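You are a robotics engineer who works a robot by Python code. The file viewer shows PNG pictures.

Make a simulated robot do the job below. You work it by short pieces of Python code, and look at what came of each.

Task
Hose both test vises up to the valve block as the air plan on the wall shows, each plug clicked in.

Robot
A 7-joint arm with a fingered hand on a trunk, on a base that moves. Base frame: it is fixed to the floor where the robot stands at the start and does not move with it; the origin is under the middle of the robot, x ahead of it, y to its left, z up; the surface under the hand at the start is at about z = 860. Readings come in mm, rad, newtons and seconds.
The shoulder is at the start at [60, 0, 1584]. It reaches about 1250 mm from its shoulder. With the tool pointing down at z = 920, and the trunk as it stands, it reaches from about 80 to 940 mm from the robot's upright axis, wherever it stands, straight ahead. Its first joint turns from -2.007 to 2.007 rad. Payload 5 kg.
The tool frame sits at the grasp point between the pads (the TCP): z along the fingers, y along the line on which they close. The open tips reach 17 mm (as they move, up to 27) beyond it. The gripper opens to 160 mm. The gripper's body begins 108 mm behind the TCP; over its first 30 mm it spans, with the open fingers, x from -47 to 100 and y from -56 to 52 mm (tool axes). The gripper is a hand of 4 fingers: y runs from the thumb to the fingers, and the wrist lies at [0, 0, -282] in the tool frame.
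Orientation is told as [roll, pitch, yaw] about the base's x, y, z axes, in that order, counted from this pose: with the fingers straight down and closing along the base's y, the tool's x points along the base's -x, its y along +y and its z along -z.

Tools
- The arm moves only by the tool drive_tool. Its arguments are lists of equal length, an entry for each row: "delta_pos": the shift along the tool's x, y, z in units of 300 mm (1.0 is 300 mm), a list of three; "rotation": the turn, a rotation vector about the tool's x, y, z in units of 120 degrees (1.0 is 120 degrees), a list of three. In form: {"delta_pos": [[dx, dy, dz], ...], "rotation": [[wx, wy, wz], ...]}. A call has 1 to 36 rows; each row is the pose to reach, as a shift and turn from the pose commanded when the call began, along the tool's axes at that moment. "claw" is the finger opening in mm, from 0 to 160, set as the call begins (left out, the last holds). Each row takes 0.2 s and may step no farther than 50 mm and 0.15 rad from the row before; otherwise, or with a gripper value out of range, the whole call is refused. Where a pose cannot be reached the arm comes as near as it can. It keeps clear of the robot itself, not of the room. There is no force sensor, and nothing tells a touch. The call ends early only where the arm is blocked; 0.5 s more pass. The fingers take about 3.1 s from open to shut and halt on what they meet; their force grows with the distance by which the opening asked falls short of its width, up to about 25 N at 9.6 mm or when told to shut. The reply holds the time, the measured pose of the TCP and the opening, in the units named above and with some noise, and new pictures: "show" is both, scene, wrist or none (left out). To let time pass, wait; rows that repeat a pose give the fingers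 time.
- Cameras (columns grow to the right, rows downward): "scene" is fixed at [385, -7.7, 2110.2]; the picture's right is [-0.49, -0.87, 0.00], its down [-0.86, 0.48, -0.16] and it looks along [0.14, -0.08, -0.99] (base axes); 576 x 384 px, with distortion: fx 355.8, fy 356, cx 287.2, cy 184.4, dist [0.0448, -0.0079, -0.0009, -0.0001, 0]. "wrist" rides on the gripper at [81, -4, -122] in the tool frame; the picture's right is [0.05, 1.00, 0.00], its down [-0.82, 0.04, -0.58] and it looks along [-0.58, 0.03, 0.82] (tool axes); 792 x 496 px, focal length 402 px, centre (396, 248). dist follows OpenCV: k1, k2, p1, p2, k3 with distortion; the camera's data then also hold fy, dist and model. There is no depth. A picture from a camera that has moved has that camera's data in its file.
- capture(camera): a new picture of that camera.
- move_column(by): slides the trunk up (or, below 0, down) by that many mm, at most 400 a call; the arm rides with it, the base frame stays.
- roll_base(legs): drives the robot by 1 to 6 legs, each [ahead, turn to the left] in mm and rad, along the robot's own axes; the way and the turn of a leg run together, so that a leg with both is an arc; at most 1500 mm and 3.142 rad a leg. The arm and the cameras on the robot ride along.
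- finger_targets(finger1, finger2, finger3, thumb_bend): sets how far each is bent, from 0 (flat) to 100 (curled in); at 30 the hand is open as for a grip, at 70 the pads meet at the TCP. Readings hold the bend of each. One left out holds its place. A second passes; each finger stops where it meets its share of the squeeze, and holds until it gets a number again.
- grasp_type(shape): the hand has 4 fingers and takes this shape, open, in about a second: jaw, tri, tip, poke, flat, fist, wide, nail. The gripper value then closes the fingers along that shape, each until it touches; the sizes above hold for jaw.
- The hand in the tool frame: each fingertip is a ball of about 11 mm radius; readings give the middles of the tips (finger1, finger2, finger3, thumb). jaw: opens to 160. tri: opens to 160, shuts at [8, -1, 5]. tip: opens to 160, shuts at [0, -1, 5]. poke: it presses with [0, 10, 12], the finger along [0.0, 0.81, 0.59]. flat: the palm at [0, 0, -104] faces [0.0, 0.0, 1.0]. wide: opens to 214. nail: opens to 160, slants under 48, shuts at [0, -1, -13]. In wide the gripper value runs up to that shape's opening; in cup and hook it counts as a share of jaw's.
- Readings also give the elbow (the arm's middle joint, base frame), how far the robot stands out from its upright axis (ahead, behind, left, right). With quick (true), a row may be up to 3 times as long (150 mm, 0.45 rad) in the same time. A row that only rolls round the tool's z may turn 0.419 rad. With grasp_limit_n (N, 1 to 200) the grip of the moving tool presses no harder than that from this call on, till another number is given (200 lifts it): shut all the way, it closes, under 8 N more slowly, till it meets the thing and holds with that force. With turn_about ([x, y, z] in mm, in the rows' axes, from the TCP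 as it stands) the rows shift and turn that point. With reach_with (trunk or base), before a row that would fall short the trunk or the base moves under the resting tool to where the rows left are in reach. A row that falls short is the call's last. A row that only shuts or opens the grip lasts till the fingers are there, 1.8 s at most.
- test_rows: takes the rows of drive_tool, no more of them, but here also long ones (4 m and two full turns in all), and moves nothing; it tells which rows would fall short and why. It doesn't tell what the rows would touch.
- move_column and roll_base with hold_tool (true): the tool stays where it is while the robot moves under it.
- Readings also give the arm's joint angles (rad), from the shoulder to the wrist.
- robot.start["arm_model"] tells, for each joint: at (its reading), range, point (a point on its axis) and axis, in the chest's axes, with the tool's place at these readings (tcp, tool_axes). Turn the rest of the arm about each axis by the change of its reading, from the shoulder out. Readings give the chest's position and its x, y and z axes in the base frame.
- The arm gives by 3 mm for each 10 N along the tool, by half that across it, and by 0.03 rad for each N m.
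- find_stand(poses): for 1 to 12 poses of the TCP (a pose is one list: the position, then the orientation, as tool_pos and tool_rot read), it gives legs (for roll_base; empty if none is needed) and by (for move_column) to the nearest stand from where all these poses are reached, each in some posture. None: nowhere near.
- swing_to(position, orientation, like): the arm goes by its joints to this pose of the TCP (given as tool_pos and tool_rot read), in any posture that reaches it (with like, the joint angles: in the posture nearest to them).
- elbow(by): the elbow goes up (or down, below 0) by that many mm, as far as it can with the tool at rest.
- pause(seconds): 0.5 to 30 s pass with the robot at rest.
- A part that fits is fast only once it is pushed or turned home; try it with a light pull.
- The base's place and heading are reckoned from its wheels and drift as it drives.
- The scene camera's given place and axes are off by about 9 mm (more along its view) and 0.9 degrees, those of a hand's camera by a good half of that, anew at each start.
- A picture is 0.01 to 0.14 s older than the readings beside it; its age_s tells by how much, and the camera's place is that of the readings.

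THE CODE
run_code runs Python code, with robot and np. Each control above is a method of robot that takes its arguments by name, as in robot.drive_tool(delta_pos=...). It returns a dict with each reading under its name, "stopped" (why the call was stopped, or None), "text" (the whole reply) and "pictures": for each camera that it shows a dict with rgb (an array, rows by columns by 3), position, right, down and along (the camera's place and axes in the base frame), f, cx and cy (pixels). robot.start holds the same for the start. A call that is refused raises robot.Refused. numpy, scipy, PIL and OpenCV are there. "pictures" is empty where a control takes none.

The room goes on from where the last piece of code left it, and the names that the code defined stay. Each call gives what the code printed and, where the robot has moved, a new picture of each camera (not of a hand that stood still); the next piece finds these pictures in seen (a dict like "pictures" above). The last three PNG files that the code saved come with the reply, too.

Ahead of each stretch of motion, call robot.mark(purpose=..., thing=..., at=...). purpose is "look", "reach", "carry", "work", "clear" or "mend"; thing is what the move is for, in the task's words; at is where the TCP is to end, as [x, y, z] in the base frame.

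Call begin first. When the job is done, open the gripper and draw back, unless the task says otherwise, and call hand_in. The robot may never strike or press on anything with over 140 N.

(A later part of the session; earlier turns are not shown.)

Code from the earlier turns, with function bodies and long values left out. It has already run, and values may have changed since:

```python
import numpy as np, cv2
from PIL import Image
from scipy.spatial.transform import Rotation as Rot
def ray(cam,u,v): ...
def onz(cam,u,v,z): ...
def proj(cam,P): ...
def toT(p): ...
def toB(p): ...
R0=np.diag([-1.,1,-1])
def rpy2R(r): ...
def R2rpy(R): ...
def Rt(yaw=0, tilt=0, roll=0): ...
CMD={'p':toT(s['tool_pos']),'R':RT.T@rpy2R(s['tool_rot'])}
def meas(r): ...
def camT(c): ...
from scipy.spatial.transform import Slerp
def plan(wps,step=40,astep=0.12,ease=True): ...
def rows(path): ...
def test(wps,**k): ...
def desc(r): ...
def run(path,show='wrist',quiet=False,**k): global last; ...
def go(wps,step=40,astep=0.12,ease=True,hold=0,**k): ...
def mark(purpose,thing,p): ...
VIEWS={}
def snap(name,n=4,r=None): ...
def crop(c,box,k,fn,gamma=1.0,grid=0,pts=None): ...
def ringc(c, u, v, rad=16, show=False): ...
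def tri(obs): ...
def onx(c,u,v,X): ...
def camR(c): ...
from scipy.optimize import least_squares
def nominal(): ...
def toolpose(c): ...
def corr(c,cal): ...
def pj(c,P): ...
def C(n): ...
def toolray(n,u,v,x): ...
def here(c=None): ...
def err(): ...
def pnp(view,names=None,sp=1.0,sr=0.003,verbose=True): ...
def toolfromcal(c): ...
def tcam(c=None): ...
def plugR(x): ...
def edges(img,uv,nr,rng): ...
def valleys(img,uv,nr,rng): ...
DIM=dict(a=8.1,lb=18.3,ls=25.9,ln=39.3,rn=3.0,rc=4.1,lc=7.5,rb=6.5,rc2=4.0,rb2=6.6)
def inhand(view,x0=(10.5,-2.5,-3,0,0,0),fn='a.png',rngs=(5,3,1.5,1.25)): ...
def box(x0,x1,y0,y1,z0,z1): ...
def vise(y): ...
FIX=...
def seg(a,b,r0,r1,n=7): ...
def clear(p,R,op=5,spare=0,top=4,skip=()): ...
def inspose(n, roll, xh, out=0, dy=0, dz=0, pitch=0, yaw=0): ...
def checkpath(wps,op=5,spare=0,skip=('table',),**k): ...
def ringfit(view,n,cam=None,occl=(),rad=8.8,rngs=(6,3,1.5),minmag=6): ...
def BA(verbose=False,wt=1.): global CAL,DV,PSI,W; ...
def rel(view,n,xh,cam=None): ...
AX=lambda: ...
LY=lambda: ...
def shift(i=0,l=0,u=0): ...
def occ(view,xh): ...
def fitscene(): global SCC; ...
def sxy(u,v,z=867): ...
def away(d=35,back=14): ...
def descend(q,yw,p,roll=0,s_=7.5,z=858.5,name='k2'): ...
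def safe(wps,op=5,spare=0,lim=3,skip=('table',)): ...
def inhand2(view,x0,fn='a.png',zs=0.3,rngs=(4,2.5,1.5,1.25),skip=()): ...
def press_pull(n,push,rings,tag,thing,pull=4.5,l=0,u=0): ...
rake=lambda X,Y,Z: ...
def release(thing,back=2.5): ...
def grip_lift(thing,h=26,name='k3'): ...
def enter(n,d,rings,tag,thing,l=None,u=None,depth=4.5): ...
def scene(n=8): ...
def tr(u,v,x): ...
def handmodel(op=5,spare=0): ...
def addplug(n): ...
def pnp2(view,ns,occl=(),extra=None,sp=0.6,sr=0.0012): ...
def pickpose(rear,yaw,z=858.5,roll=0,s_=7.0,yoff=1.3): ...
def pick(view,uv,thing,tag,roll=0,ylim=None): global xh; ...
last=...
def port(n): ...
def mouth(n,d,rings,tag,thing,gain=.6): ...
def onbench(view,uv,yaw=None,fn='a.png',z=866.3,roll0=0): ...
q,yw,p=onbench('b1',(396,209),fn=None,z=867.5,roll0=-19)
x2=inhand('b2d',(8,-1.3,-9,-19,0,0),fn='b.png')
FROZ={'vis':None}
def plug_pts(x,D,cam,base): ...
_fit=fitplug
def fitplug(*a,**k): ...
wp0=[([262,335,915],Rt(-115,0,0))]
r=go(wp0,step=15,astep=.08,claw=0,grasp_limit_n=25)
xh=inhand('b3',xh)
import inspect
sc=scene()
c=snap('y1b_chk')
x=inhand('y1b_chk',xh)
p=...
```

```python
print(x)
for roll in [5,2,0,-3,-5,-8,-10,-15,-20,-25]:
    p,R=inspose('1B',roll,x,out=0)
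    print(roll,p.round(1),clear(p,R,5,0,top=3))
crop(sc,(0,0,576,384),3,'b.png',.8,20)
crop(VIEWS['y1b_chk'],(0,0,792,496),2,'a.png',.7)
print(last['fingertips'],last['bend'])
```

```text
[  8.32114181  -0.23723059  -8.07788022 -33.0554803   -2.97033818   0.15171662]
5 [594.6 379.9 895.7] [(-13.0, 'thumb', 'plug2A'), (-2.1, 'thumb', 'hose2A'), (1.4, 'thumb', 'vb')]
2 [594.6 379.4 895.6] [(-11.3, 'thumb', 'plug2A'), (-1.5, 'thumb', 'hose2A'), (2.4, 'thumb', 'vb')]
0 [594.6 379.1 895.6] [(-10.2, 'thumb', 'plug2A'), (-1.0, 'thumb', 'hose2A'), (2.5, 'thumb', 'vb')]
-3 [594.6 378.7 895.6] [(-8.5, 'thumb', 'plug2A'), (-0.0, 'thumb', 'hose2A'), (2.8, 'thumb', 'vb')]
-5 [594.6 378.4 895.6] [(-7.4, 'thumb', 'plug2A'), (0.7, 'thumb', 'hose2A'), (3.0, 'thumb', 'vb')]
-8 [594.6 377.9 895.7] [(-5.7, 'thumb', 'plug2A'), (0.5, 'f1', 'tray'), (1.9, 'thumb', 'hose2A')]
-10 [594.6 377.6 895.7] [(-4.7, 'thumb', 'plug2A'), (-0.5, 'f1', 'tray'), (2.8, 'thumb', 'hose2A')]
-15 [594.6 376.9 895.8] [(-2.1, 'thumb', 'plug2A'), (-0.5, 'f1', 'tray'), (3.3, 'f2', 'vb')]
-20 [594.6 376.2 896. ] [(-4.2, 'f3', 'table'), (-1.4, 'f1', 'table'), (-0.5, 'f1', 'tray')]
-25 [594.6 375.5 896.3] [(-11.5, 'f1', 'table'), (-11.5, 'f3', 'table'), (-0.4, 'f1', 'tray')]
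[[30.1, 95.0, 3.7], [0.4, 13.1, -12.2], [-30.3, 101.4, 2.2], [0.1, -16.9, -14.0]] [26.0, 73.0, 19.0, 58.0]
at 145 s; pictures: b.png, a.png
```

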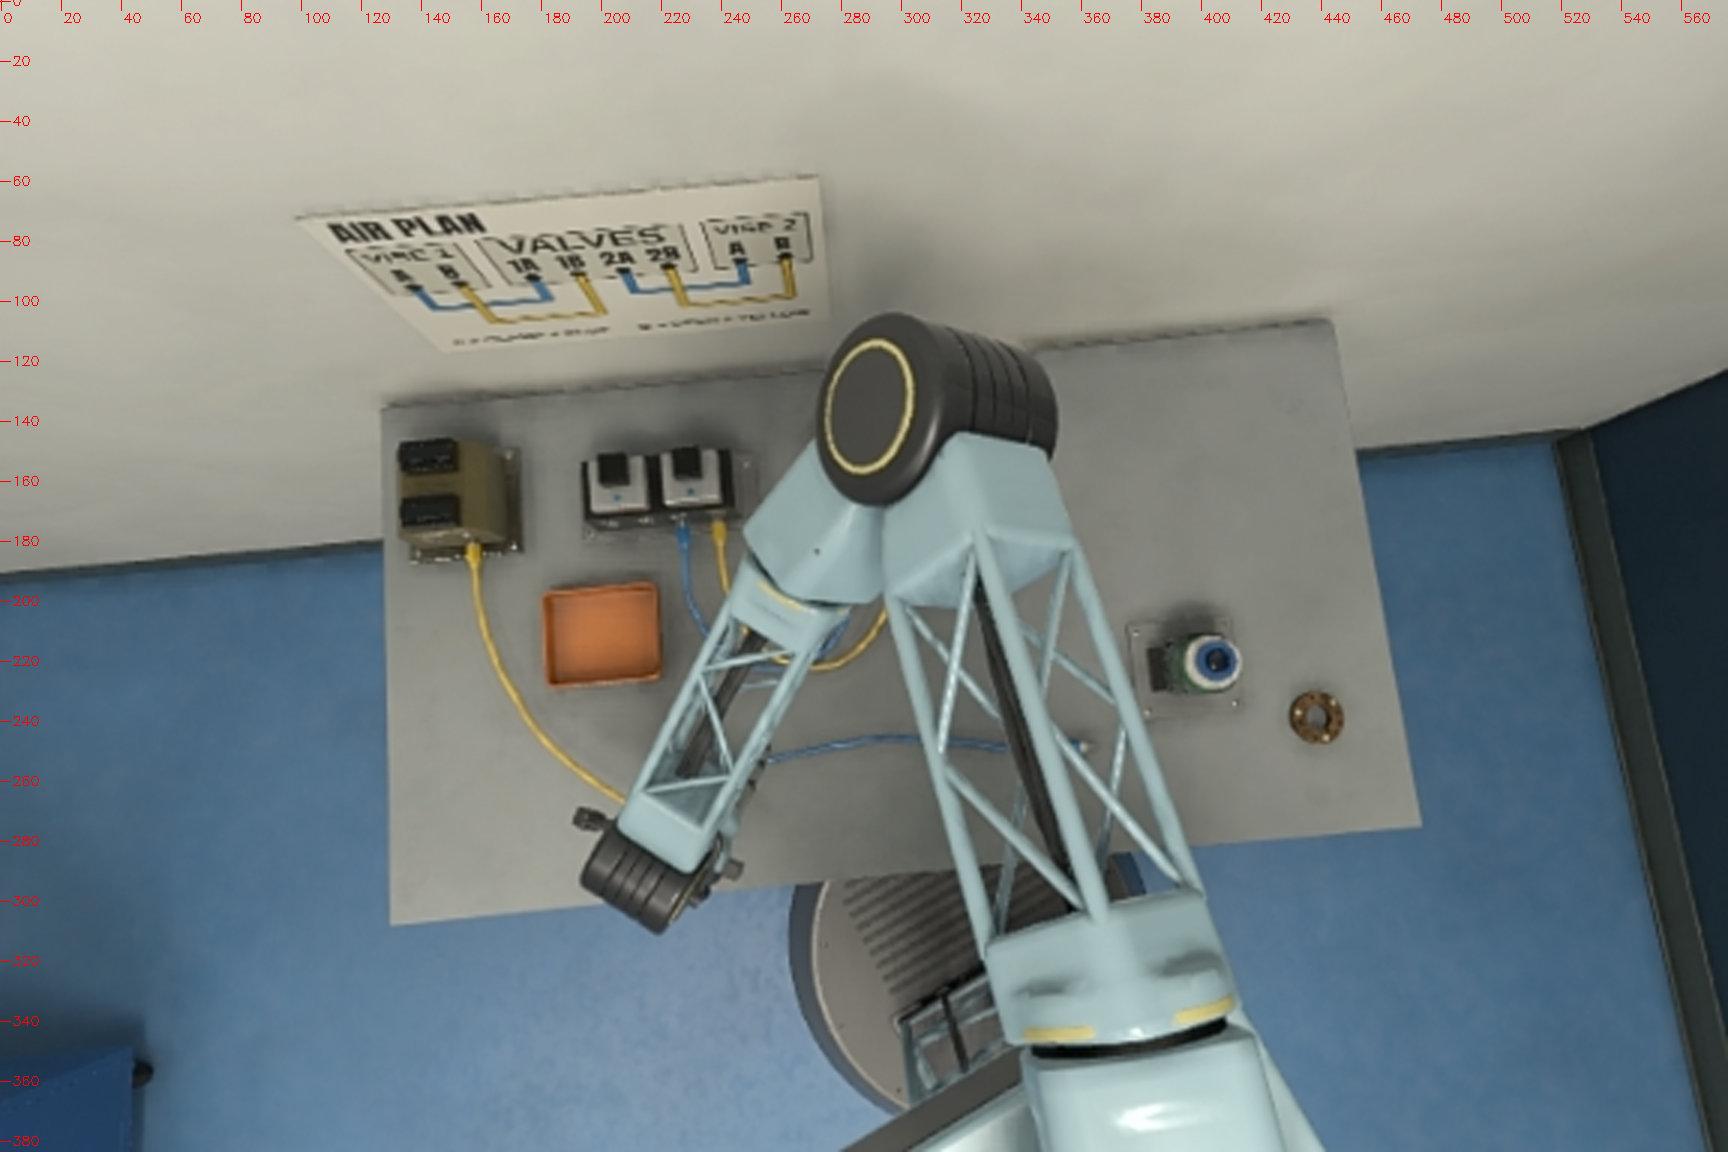

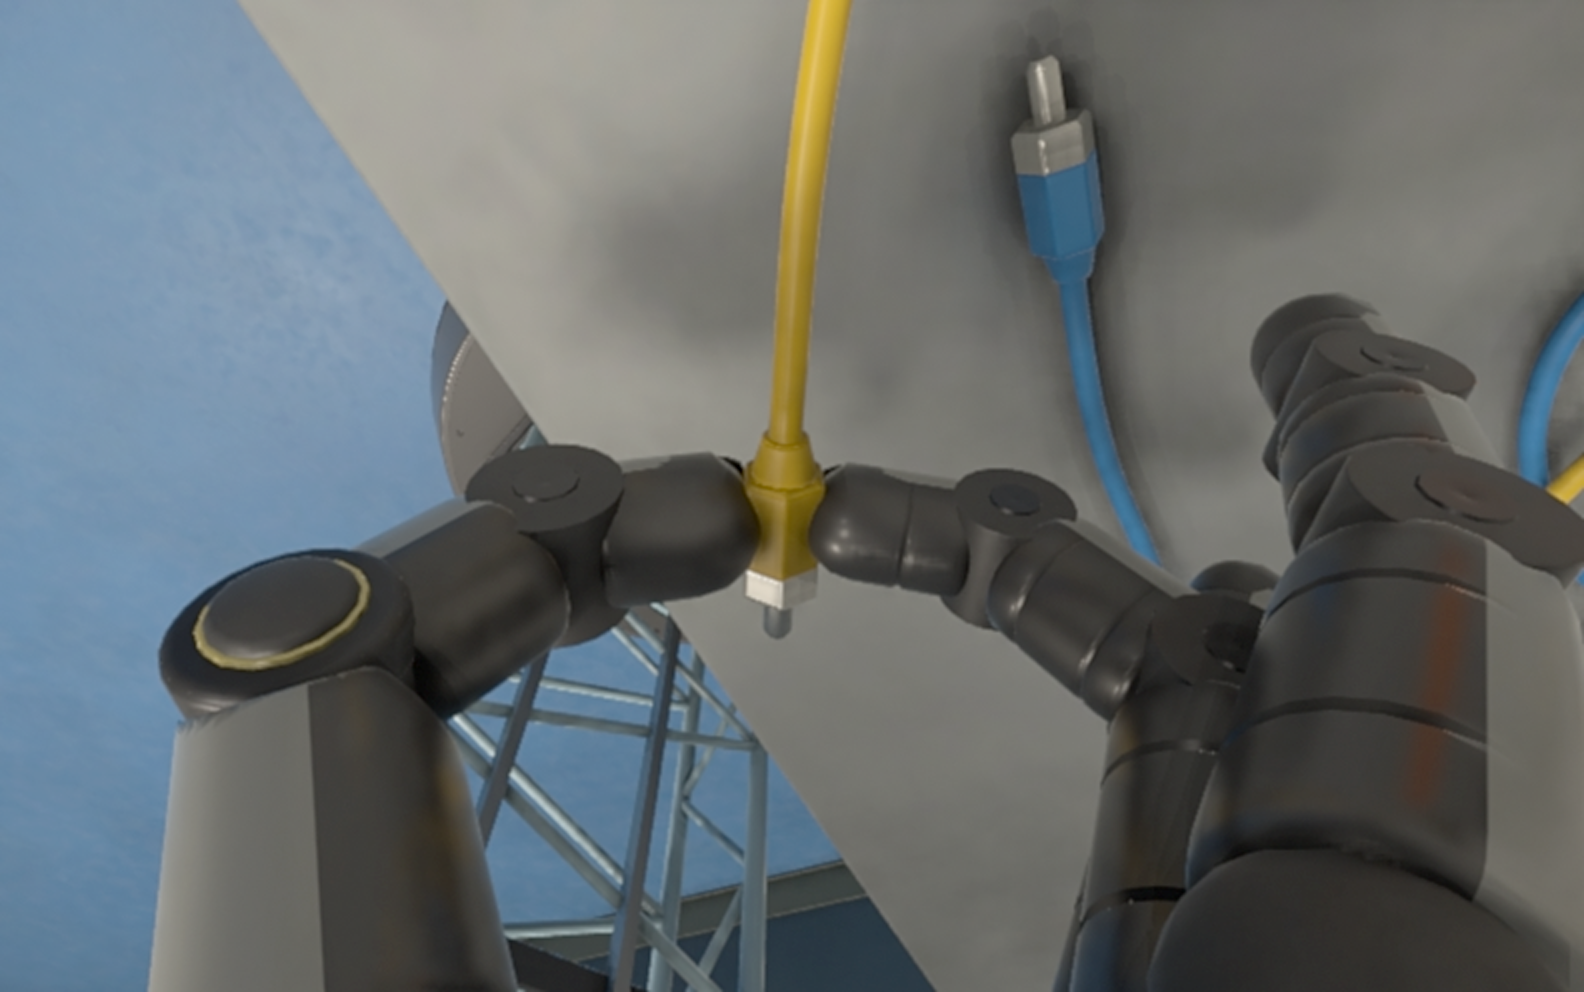

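```python
ims=[]
for v in ['a2d','a2l','a3','b2d','b2l','y1b_chk']:
    ims.append(crop(VIEWS[v],(345,205,445,335),6,'a.png',.55,10))
    x_=inhand(v,(8,-1,-5,0 if v[0]=='a' else -30,-2,0),fn=None); print(VIEWS[v]['tips'][[1,3]])
Image.fromarray(np.vstack([np.hstack(ims[:3]),np.hstack(ims[3:])])).save('a.png')
```

```text
a2d rear [ 9.17 -0.34 -7.62] roll,pitch,yaw [0.  0.  0.5] sd [0.35 0.05 0.48 0.5  0.35 0.15] tip [-30.53  -0.    -7.6 ]
[[  0.5  24.9 -11.9]
 [  0.2 -27.1 -14.4]]
a2l rear [ 8.52 -1.5  -2.52] roll,pitch,yaw [-0.9 -0.8 -0.1] sd [0.7  0.08 0.99 1.17 0.64 0.19] tip [-31.18  -1.56  -3.09]
[[ -0.2  12.1 -11.3]
 [ -0.1 -16.6 -14.4]]
a3 rear [ 7.08 -1.15 -0.13] roll,pitch,yaw [-0.2 -4.  -0.5] sd [0.71 0.08 0.99 1.18 0.74 0.19] tip [-32.52  -1.51  -2.89]
[[ -0.2  12.1 -11.3]
 [ -0.4 -17.4 -13.2]]
b2d rear [ 8.06 -0.79 -6.49] roll,pitch,yaw [-19.7  -2.2   0. ] sd [0.4  0.06 0.54 0.64 0.37 0.15] tip [-31.61  -0.77  -8.  ]
[[ -0.3  24.4 -11.8]
 [ -0.1 -27.5 -13.6]]
b2l rear [ 8.13 -0.31 -7.42] roll,pitch,yaw [-32.   -2.8   0.4] sd [0.8  0.1  1.08 0.75 0.63 0.2 ] tip [-31.52  -0.04  -9.39]
[[ -0.2  13.8 -11.9]
 [ -0.2 -18.2 -14.1]]
y1b_chk rear [ 8.57 -0.26 -8.42] roll,pitch,yaw [-32.9  -2.8   0.2] sd [0.68 0.1  0.92 0.73 0.56 0.19] tip [-31.09  -0.15 -10.36]
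[[  0.4  13.1 -12.2]
 [  0.1 -16.9 -14. ]]
at 145 s; pictures: a.png
```

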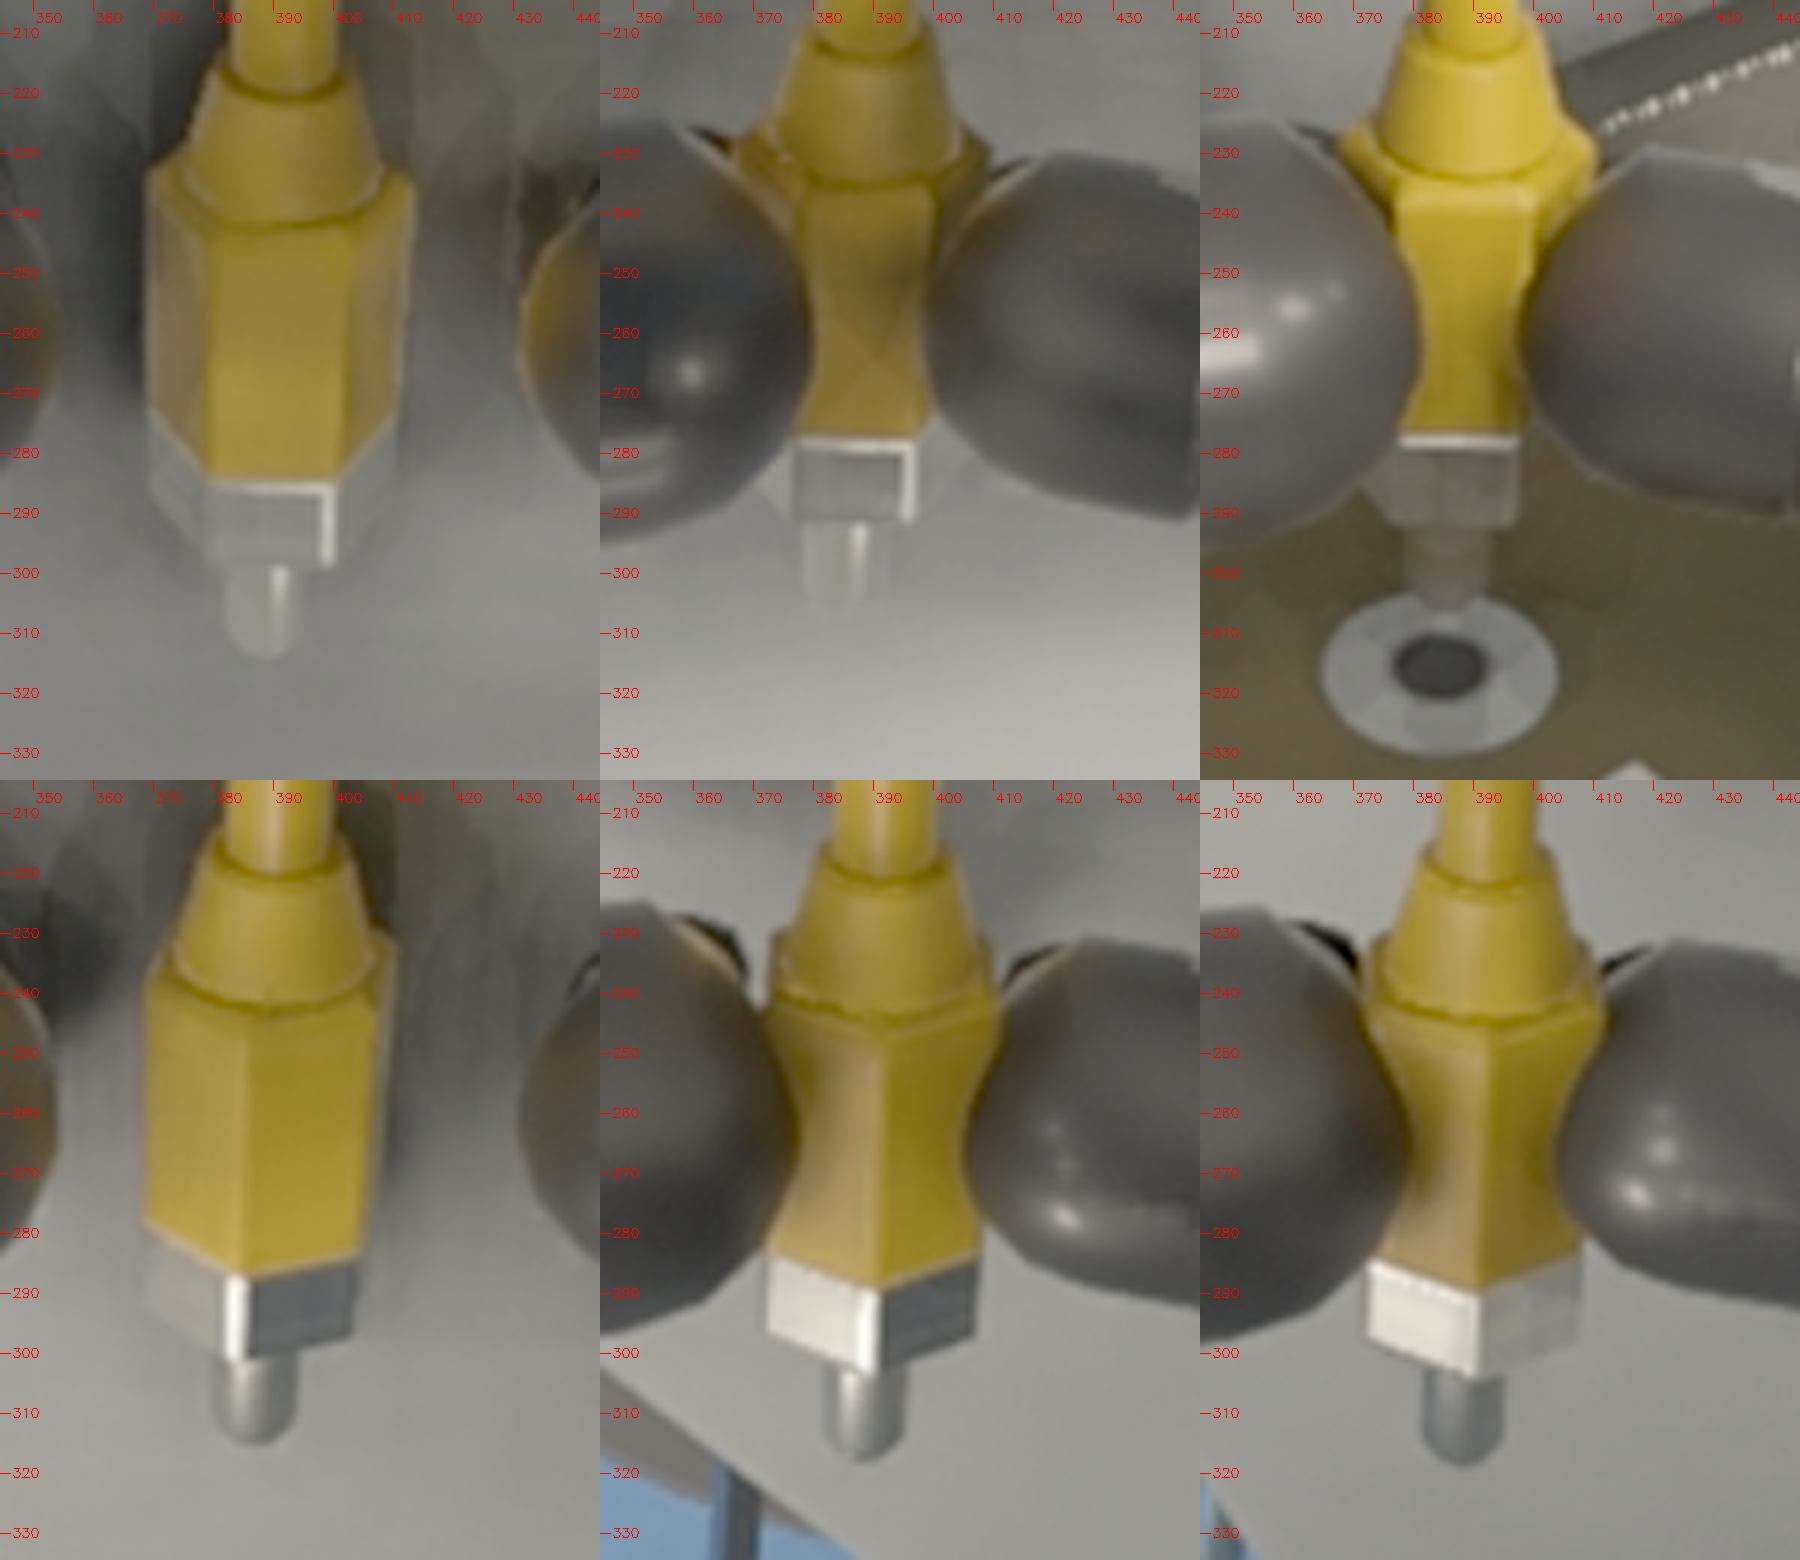

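```python
def boxpts(lo,hi,z):
    P=[]
    for t in np.linspace(0,1,15):
        P+= [(lo[0]+t*(hi[0]-lo[0]),lo[1],z),(lo[0]+t*(hi[0]-lo[0]),hi[1],z),(lo[0],lo[1]+t*(hi[1]-lo[1]),z),(hi[0],lo[1]+t*(hi[1]-lo[1]),z)]
    return np.array(P)
P=boxpts(*FIX['tray'],888)
ims=[]
for v in ['p2','i1','a3','n6']:
    c=C(v); q=(P-c['position'])@c['along']; uv=pj(c,P[q>20]); uv=uv[(abs(uv)<2000).all(1)]
    ims.append(crop(c,(0,0,792,496),1.25,'a.png',.7,50,pts=uv))
Image.fromarray(np.vstack([np.hstack(ims[:2]),np.hstack(ims[2:])])).save('a.png')
```

```text
at 145 s; pictures: a.png
```

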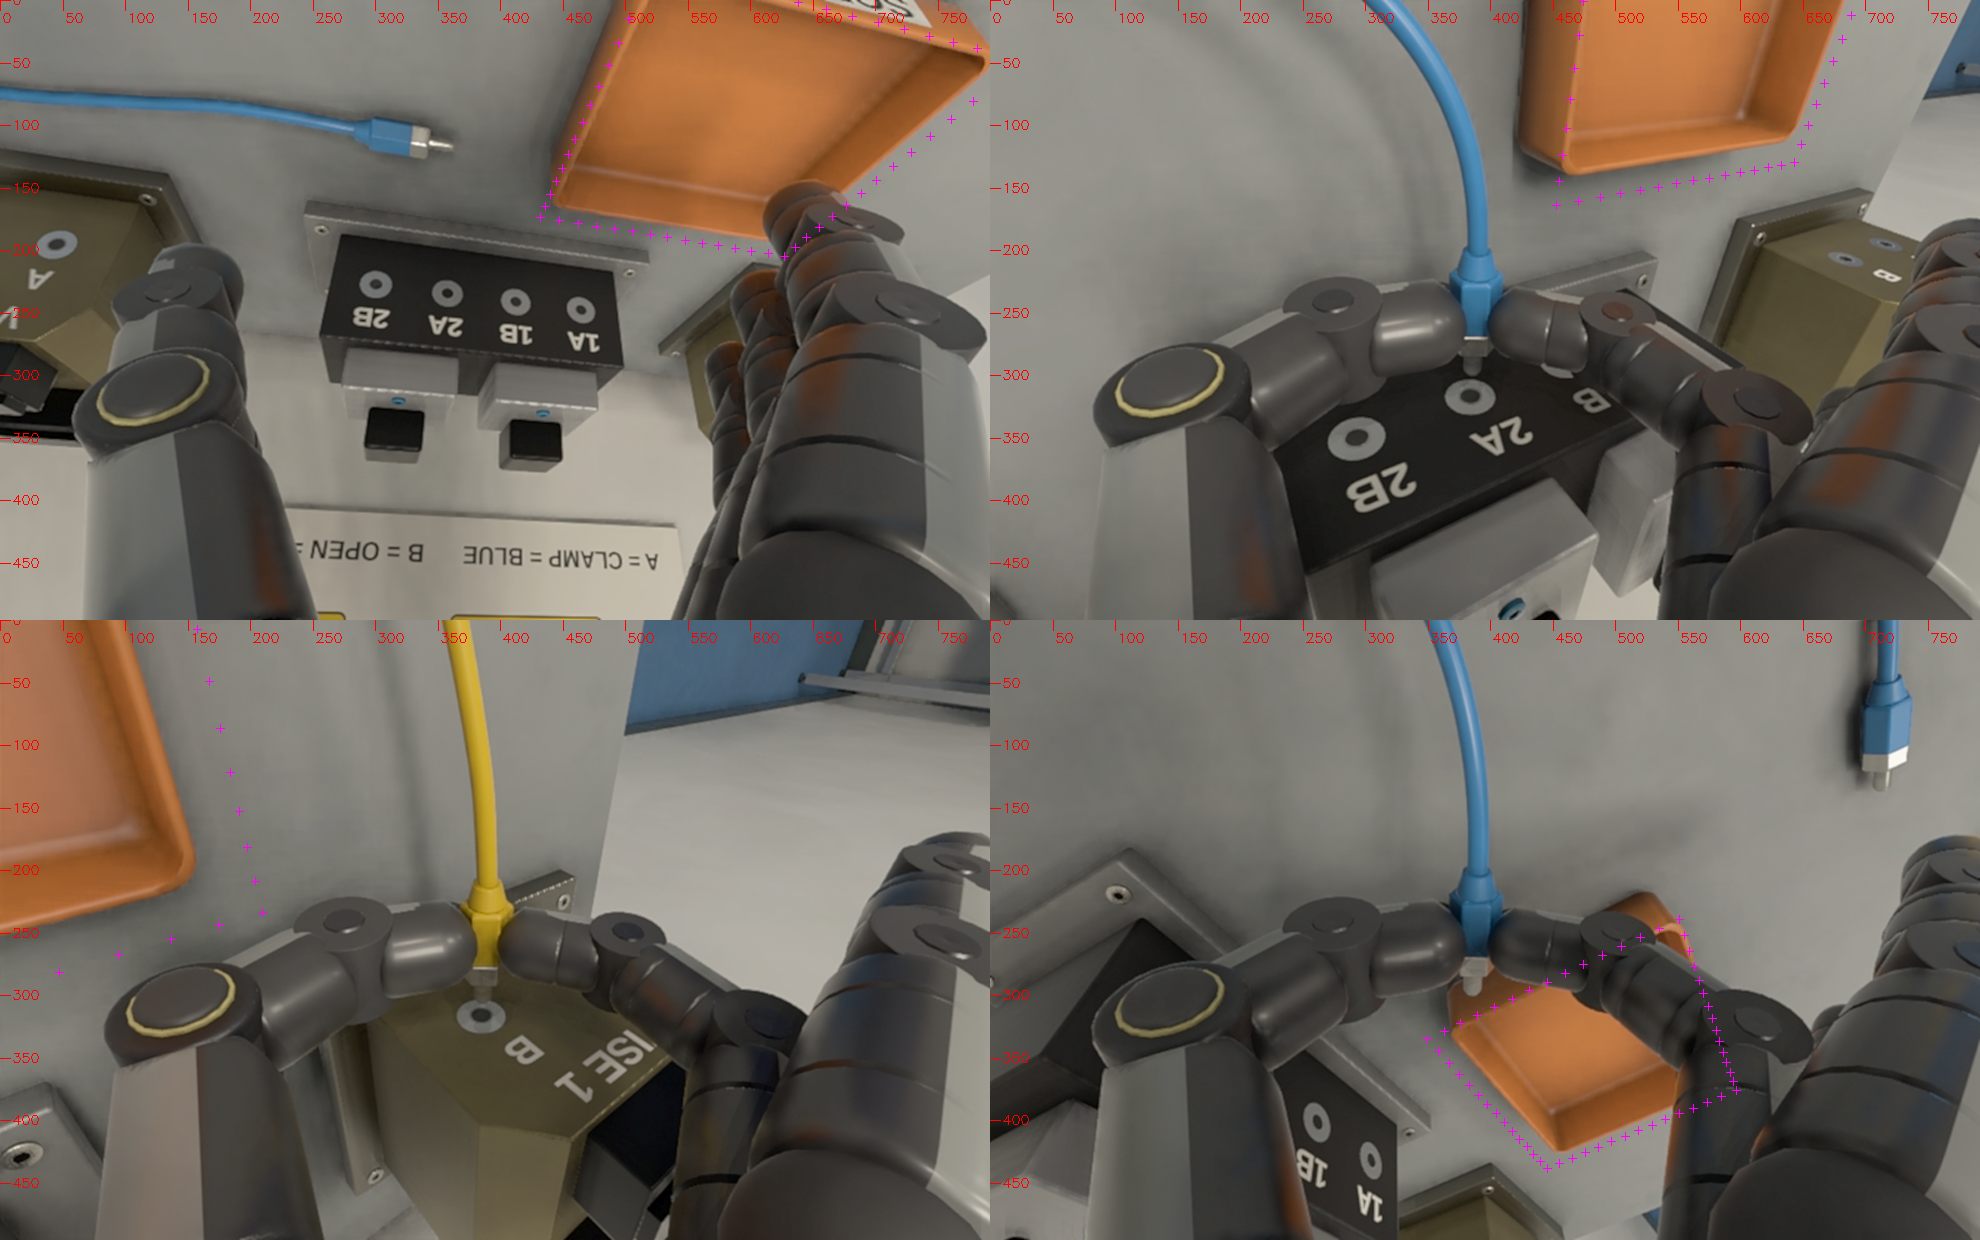

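```python
def tri_(obs):
    f=lambda P: np.concatenate([pj(C(v),P)-np.array(uv) for v,uv in obs])
    s=least_squares(f,[540,450,888]); return s.x.round(1),s.fun.round(1)
print('far left',tri_([('a3',(158,208)),('i1',(645,106)),('n6',(455,427))]))
print('far right',tri_([('p2',(440,166)),('i1',(461,141)),('n6',(366,326))]))
for z in (885,888,891):
    print(z,'near left',onz(C('p2'),795,50,z).round(1),'far edge i1',onz(C('i1'),500,134,z).round(1),onz(C('i1'),620,111,z).round(1),'a3',onz(C('a3'),10,248,z).round(1),onz(C('a3'),120,218,z).round(1),'left edge a3',onz(C('a3'),150,160,z).round(1),onz(C('a3'),105,10,z).round(1))
# thumb distal joint
tc=tcam()
for xx in (10,12,14):
    o,d=ray(tc,272,242); P=o+d*(xx-o[0])/d[0]; print(xx,P.round(1),'r',38.5*((P-o)@tc['along'])/402)
    o,d=ray(tc,507,251); P=o+d*(xx-o[0])/d[0]; print('  f2',P.round(1),'r',30*((P-o)@tc['along'])/402)
```

```text
far left (array([541.4, 505.1, 890.6]), array([-0.3, -1.1, -0.7,  2.6,  1.6,  1. ]))
far right (array([545. , 379.7, 888.4]), array([-0.6, -2.2, -1.7, -0.3,  0.6,  4.1]))
885 near left [440.3 511.6 885. ] far edge i1 [546.1 405.7 885. ] [543.  492.6 885. ] a3 [545.3 473.8 885. ] [544.5 496.6 885. ] left edge a3 [530.5 507.4 885. ] [496.4 507.2 885. ]
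888 near left [439.  508.2 888. ] far edge i1 [544.8 402.6 888. ] [541.8 487.5 888. ] a3 [543.9 474.1 888. ] [543.1 496.4 888. ] left edge a3 [529.5 506.9 888. ] [496.2 506.7 888. ]
891 near left [437.7 504.8 891. ] far edge i1 [543.6 399.5 891. ] [540.7 482.4 891. ] a3 [542.4 474.5 891. ] [541.7 496.2 891. ] left edge a3 [528.4 506.4 891. ] [496.  506.2 891. ]
10 [ 10.  -40.9 -17.5] r 13.052201493670019
  f2 [ 10.   39.4 -18.1] r 10.30268311059154
12 [ 12.  -39.9 -20.4] r 12.722406064046158
  f2 [ 12.   38.4 -20.9] r 10.042360910969975
14 [ 14.  -38.9 -23.2] r 12.392610634422297
  f2 [ 14.   37.3 -23.7] r 9.782038711348413
at 145 s; pictures: none, as the robot has not moved
```

```python
FIX['tray']=box(437,543.5,379,507,860,890)
xh=np.array([8.2,-0.24,-7.8,-33,-2.8,0.2])
for out,yw in [(19,-5),(15.4,-2.5),(9,-1),(0,0)]:
    p,R=inspose('1B',-16,xh,out=out,yaw=yw); print(out,yw,p.round(1),clear(p,R,5,0,top=4))
p,R=inspose('1B',-16,xh,out=19,yaw=-5)
wps=[((300,305,960),Rt(-88,0,-2)),((390,305,1000),Rt(-52,0,-6)),((500,352,990),Rt(-20,0,-11)),(p+[-4,0,38],R),(p,R)]
print(safe(wps,spare=0,lim=1))
for w in wps:
    rear=np.array(w[0])+w[1]@xh[:3]; print(np.linalg.norm(rear-[587,578,904]).round())
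```

```text
19 -5 [575.4 379.5 896.2] [(2.6, 'f1', 'tray'), (3.8, 'thumb', 'hose2A'), (4.1, 'thumb', 'plug2A'), (4.5, 'f3', 'table')]
15.4 -2.5 [579.  378.1 896.2] [(0.9, 'f1', 'tray'), (0.9, 'thumb', 'plug2A'), (3.1, 'thumb', 'hose2A'), (4.5, 'f3', 'table')]
9 -1 [585.5 377.3 896.2] [(-1.0, 'thumb', 'plug2A'), (2.6, 'thumb', 'hose2A'), (4.1, 'f1', 'tray'), (4.5, 'f3', 'table')]
0 0 [594.5 376.8 896.2] [(-1.3, 'thumb', 'plug2A'), (3.7, 'f2', 'vb'), (3.9, 'thumb', 'vb'), (4.5, 'f3', 'table')]
clearance [(2.5, ('f1', 'tray')), (3.8, ('thumb', 'hose2A')), (4.1, ('thumb', 'plug2A')), (10.0, ('f3', 'vb'))] every row is in reach
True
396.0
350.0
259.0
201.0
197.0
at 145 s; pictures: scene, wrist
```

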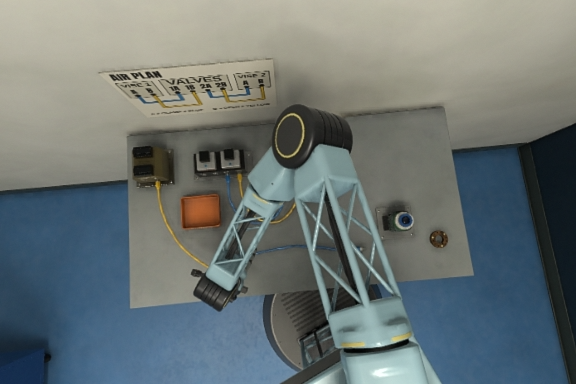

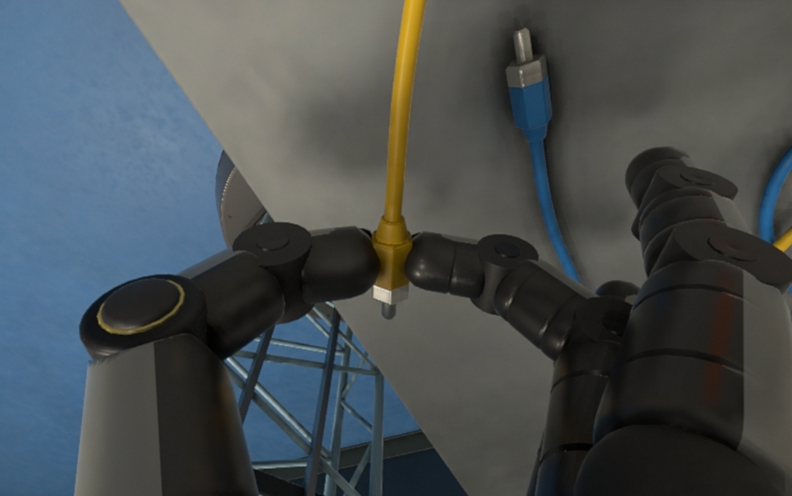

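```python
thing='yellow hose plug to valve port 1B'
wps=[((315,332,958),Rt(-88,0,-2)),((400,320,1000),Rt(-52,0,-6)),((500,355,988),Rt(-20,0,-11)),(p+[-3,0,38],R)]
if safe(wps+[(p,R)],spare=0,lim=1):
    mark('carry',thing,p)
    last=r=robot.finger_targets(finger1=0,finger3=0); print(r['fingertips'],r['bend'],r['opening'])
    path=plan(wps,step=32,astep=.11,ease=False)
    first=[(CMD['p']+(path[0][0]-CMD['p'])*.45,Slerp([0,1],Rot.from_matrix([CMD['R'],path[0][1]]))(.45).as_matrix())]
    tail=[(p+[-1.5,0,22],R),(p+[-.5,0,11],R),(p+[0,0,4],R),(p,R)]
    r=run(first+path+tail); c=snap('c1')
    x=inhand('c1',xh)
    crop(scene(),(110,120,330,300),6,'b.png',.8,20)
```

```text
clearance [(2.6, ('f1', 'tray')), (3.8, ('thumb', 'hose2A')), (4.1, ('thumb', 'plug2A')), (10.0, ('f3', 'vb'))] every row is in reach
[[30.0, 122.6, -14.2], [0.4, 13.1, -12.2], [-30.5, 120.4, -9.3], [0.1, -16.9, -14.0]] [3.0, 73.0, 5.0, 58.0] 128.6
t 152.7 pos [573.4 379.6 897.1] err [-2.1  0.1  0.9] rot err [ 0.14 -0.19 -0.16] open 130.9 stopped None q [-0.424, 1.48, -0.243, 1.358, 0.188, 0.56, -0.86]
c1 rear [ 8.29 -0.27 -7.81] roll,pitch,yaw [-36.6  -5.2  -0.3] sd [0.67 0.08 0.91 0.71 0.72 0.19] tip [-31.25  -0.45 -11.39]
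at 153 s; pictures: scene, wrist, a.png, b.png
```

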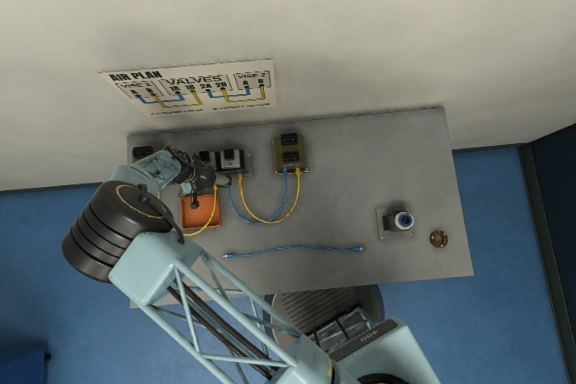

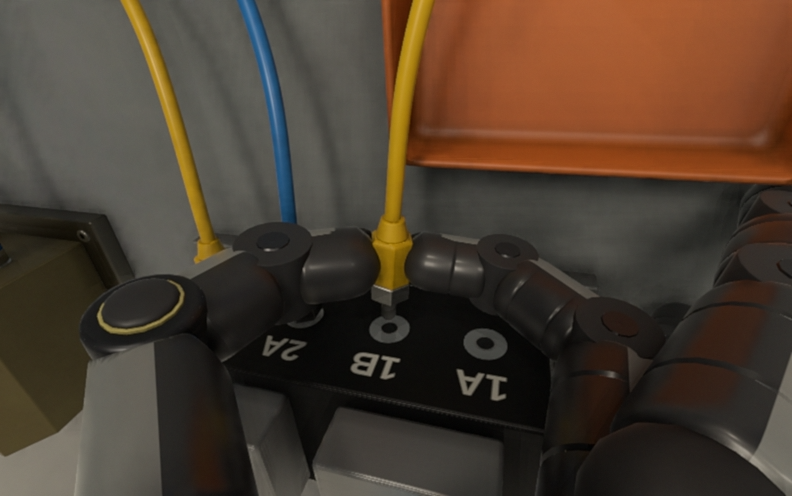

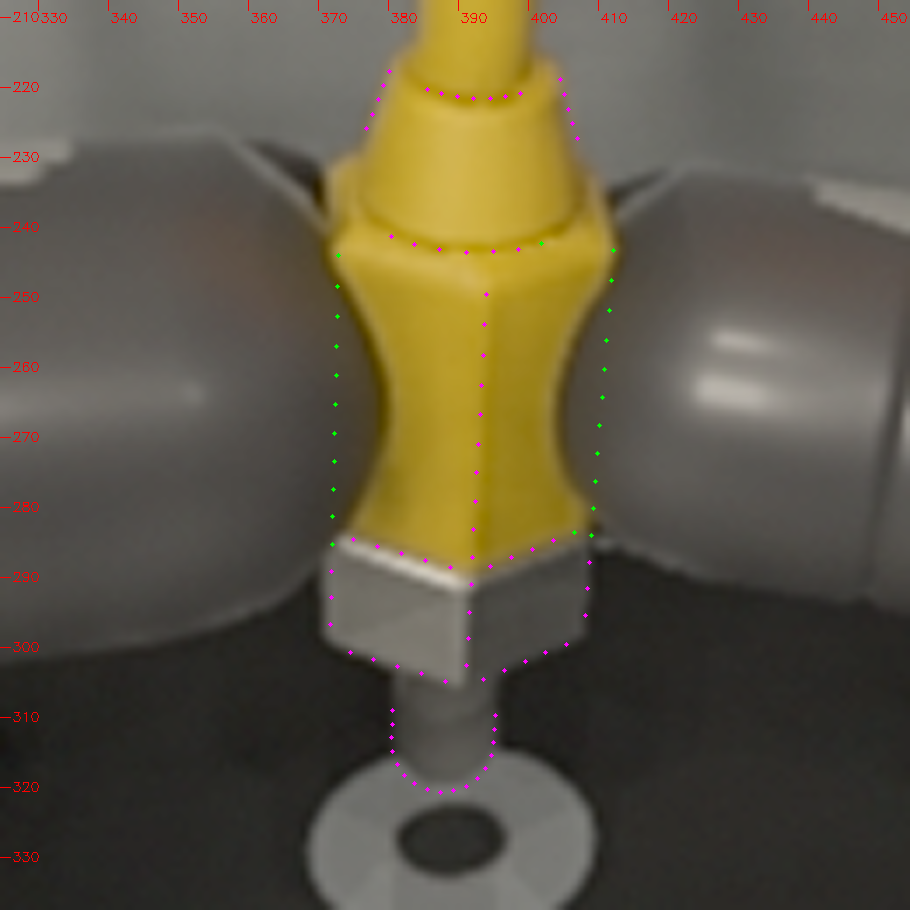

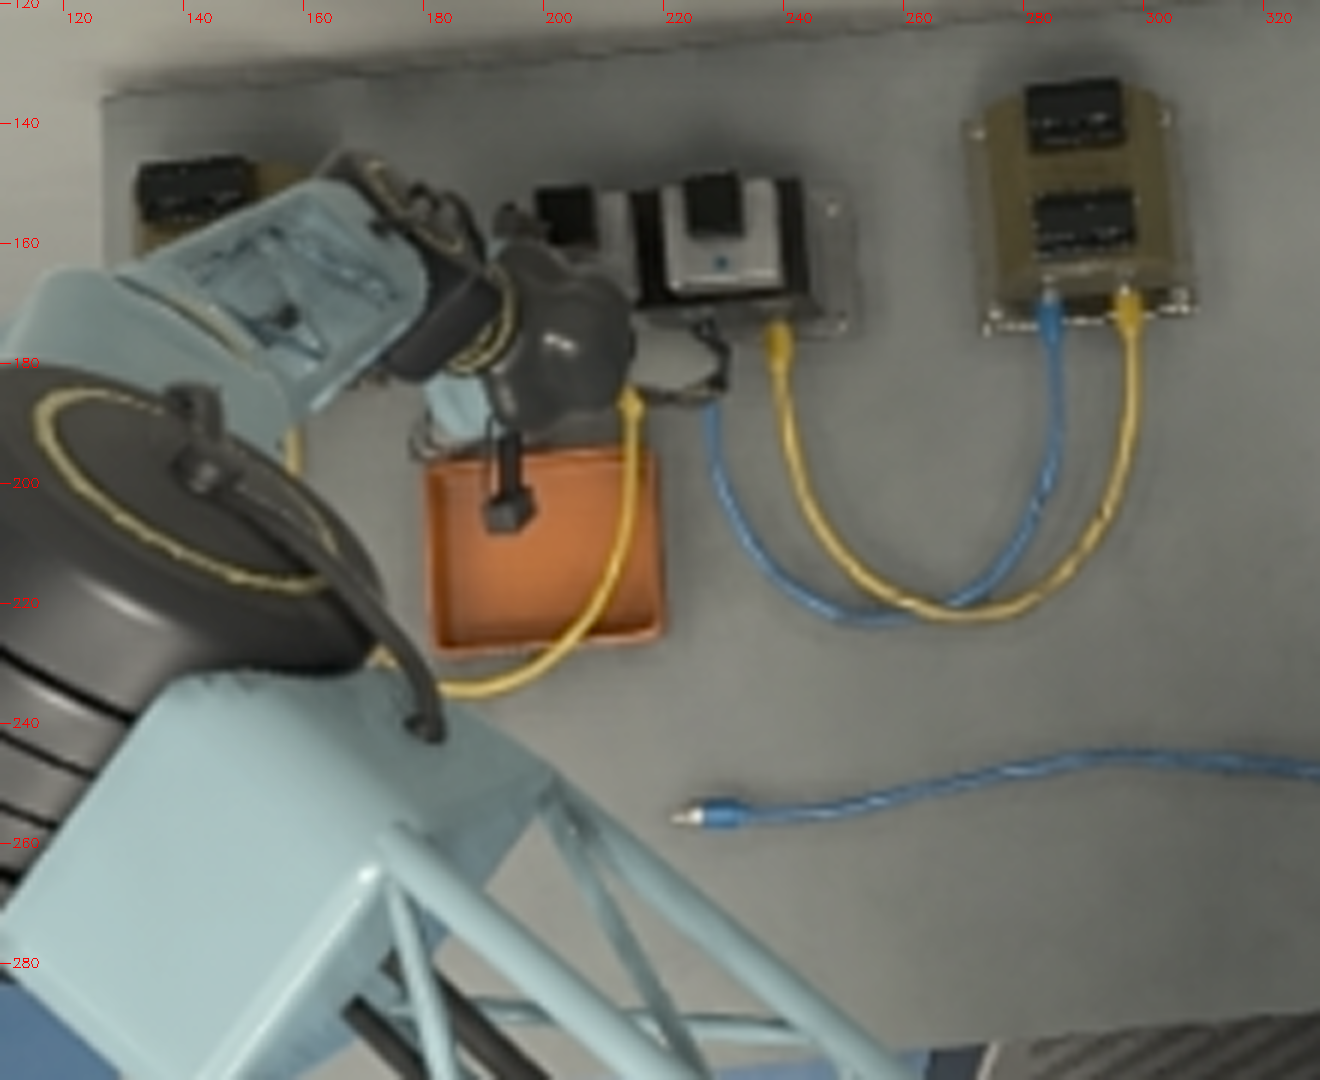

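```python
xh=x.copy()
cam=pnp2('c1',['1B','1A'],occ('c1',xh)); d,a=rel('c1','1B',xh,cam)
pt,Rtl=toolfromcal(cam); print('f1,f3 tips',(pt+np.array(last['fingertips'])@Rtl.T).round(1))
print(clear(pt,Rtl,5,0,top=5))
crop(VIEWS['c1'],(200,150,792,400),3,'a.png',.55,20)
print(last['fingertips'],last['bend'])
```

```text
ring 1B [389.  327.8] [-0.82  0.12  8.74] 40 0.02
  ring 1A [484.8 343. ] [-0.7   0.11  8.73] 48 0.02
  pnp [0.72 0.1  0.29] [-0.    0.03 -0.  ] {'1B': [0.05, -0.0], '1A': [-0.03, 0.01]}
c1 tool [574.22 379.77 896.53] tool-cmd [-1.22  0.28  0.36] nose rel. port (in,left,up) [-6.98  0.36  2.2 ] axis yaw,up deg [-4.8  2.7]
f1,f3 tips [[555.5 508.2 878.5]
 [575.7 395.6 904.7]
 [614.2 496.1 873. ]
 [573.7 367.3 914.6]]
[(1.6, 'f1', 'tray'), (4.1, 'thumb', 'hose2A'), (5.2, 'thumb', 'plug2A'), (5.5, 'f3', 'table'), (8.0, 'f1', 'table')]
[[30.3, 126.5, -15.7], [0.4, 13.1, -12.2], [-29.5, 121.2, -11.1], [0.1, -16.9, -14.0]] [1.0, 73.0, 4.0, 58.0]
at 153 s; pictures: a.png
```

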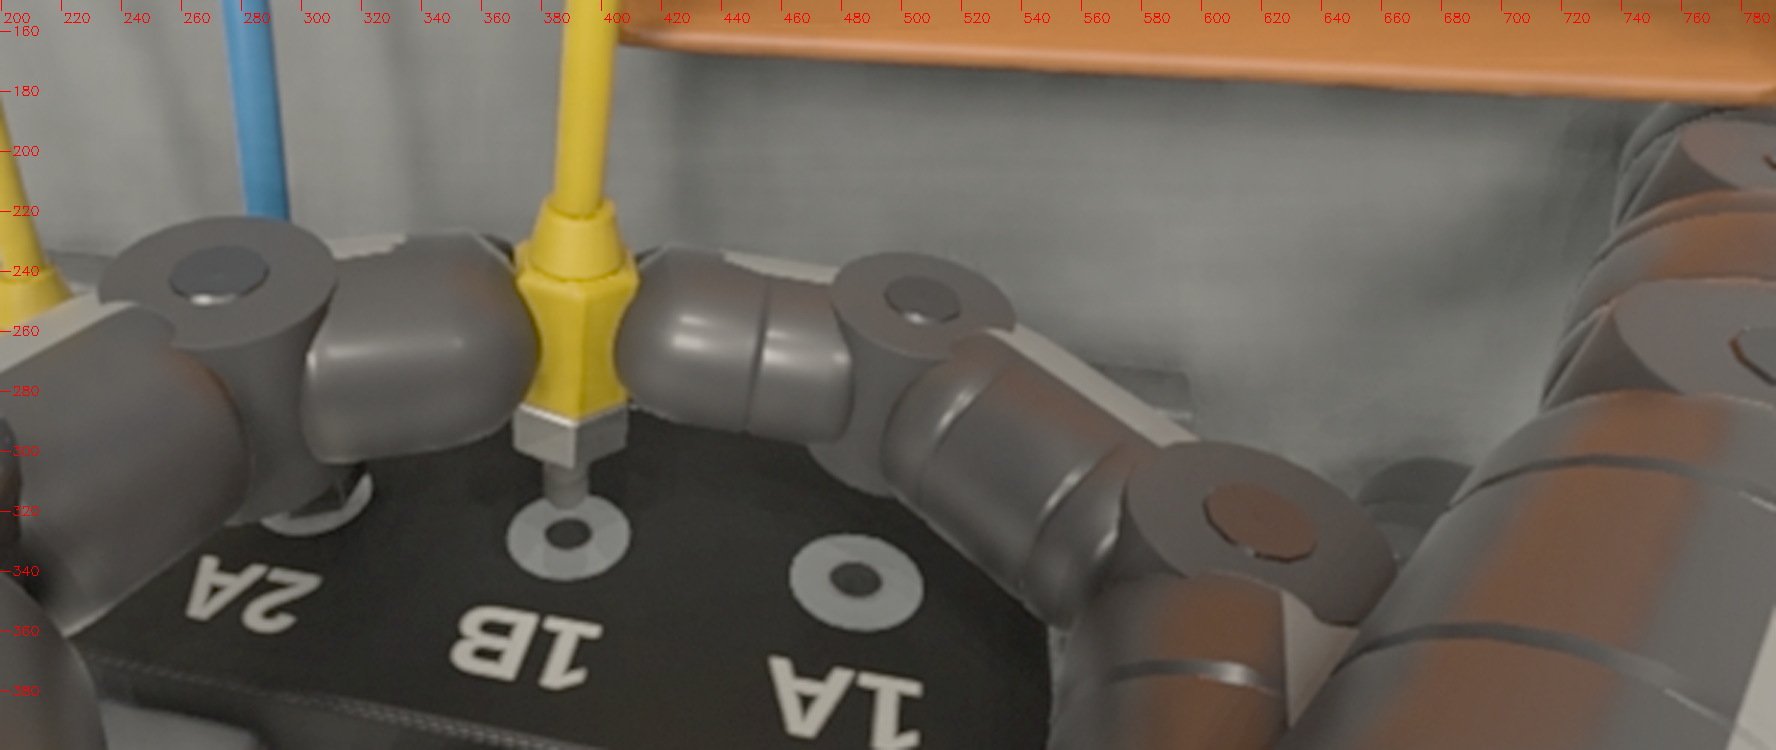

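```python
def nosego(i=0,l=0,u=0,dyaw=0,dpitch=0):
    tip=xh[:3]+(R0@plugR(xh))[:,0]*DIM['ln']; T=CMD['p']+CMD['R']@tip+AX()*i+LY()*l+[0,0,u]
    R=Rot.from_euler('z',dyaw,degrees=True).as_matrix()@Rot.from_rotvec(LY()*np.radians(dpitch)).as_matrix()@CMD['R']
    return T-R@tip,R
w=nosego(5,-.3,-1.9,2.2,2.3); print(w[0].round(1),clear(*w,5,0,top=5))
pe,Re=inspose('1B',-16,xh,out=0); print(pe.round(1),clear(pe,Re,5,0,top=7))
if min(c_[0] for c_ in clear(pe,Re,5,0,top=7) if c_[2]!='plug2A')>1:
    mark('work',thing,pe)
    r=go([w],step=3,astep=.03); c=snap('c2'); x=inhand('c2',xh,fn=None)
    cam=pnp2('c2',['1B','1A'],occ('c2',xh)); d,a=rel('c2','1B',xh,cam); crop(c,(310,200,470,350),6,'c.png',.6,10)
```

```text
[580.1 378.  895.6] [(-0.3, 'thumb', 'plug2A'), (1.9, 'f1', 'tray'), (2.2, 'f3', 'table'), (2.5, 'thumb', 'hose2A'), (7.4, 'f1', 'table')]
[594.3 376.8 895.8] [(-1.6, 'thumb', 'plug2A'), (1.9, 'f2', 'vb'), (2.4, 'thumb', 'vb'), (2.9, 'f3', 'table'), (3.8, 'palm', 'c1'), (5.6, 'thumb', 'hose2A'), (8.2, 'f1', 'table')]
t 153.5 pos [580.6 379.6 896.6] err [0.5 1.6 1. ] rot err [ 0.16 -0.18  0.06] open 130.9 stopped None q [-0.398, 1.491, -0.227, 1.316, 0.168, 0.609, -0.906]
c2 rear [ 8.52 -0.27 -8.01] roll,pitch,yaw [-36.7  -5.1  -0.2] sd [0.62 0.09 0.82 0.72 0.57 0.19] tip [-31.02  -0.44 -11.57]
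  ring 1B [384.2 320.6] [-0.27  0.94  8.68] 40 0.02
  ring 1A [482.4 339. ] [-0.41  0.99  8.68] 48 0.02
  pnp [ 0.45 -0.53 -0.08] [ 0.01  0.02 -0.02] {'1B': [0.08, 0.04], '1A': [-0.06, -0.05]}
c2 tool [579.81 379.5  895.35] tool-cmd [-0.28  1.51 -0.21] nose rel. port (in,left,up) [-1.02  1.3  -0.27] axis yaw,up deg [-2.6  0.4]
at 154 s; pictures: scene, wrist, c.png
```

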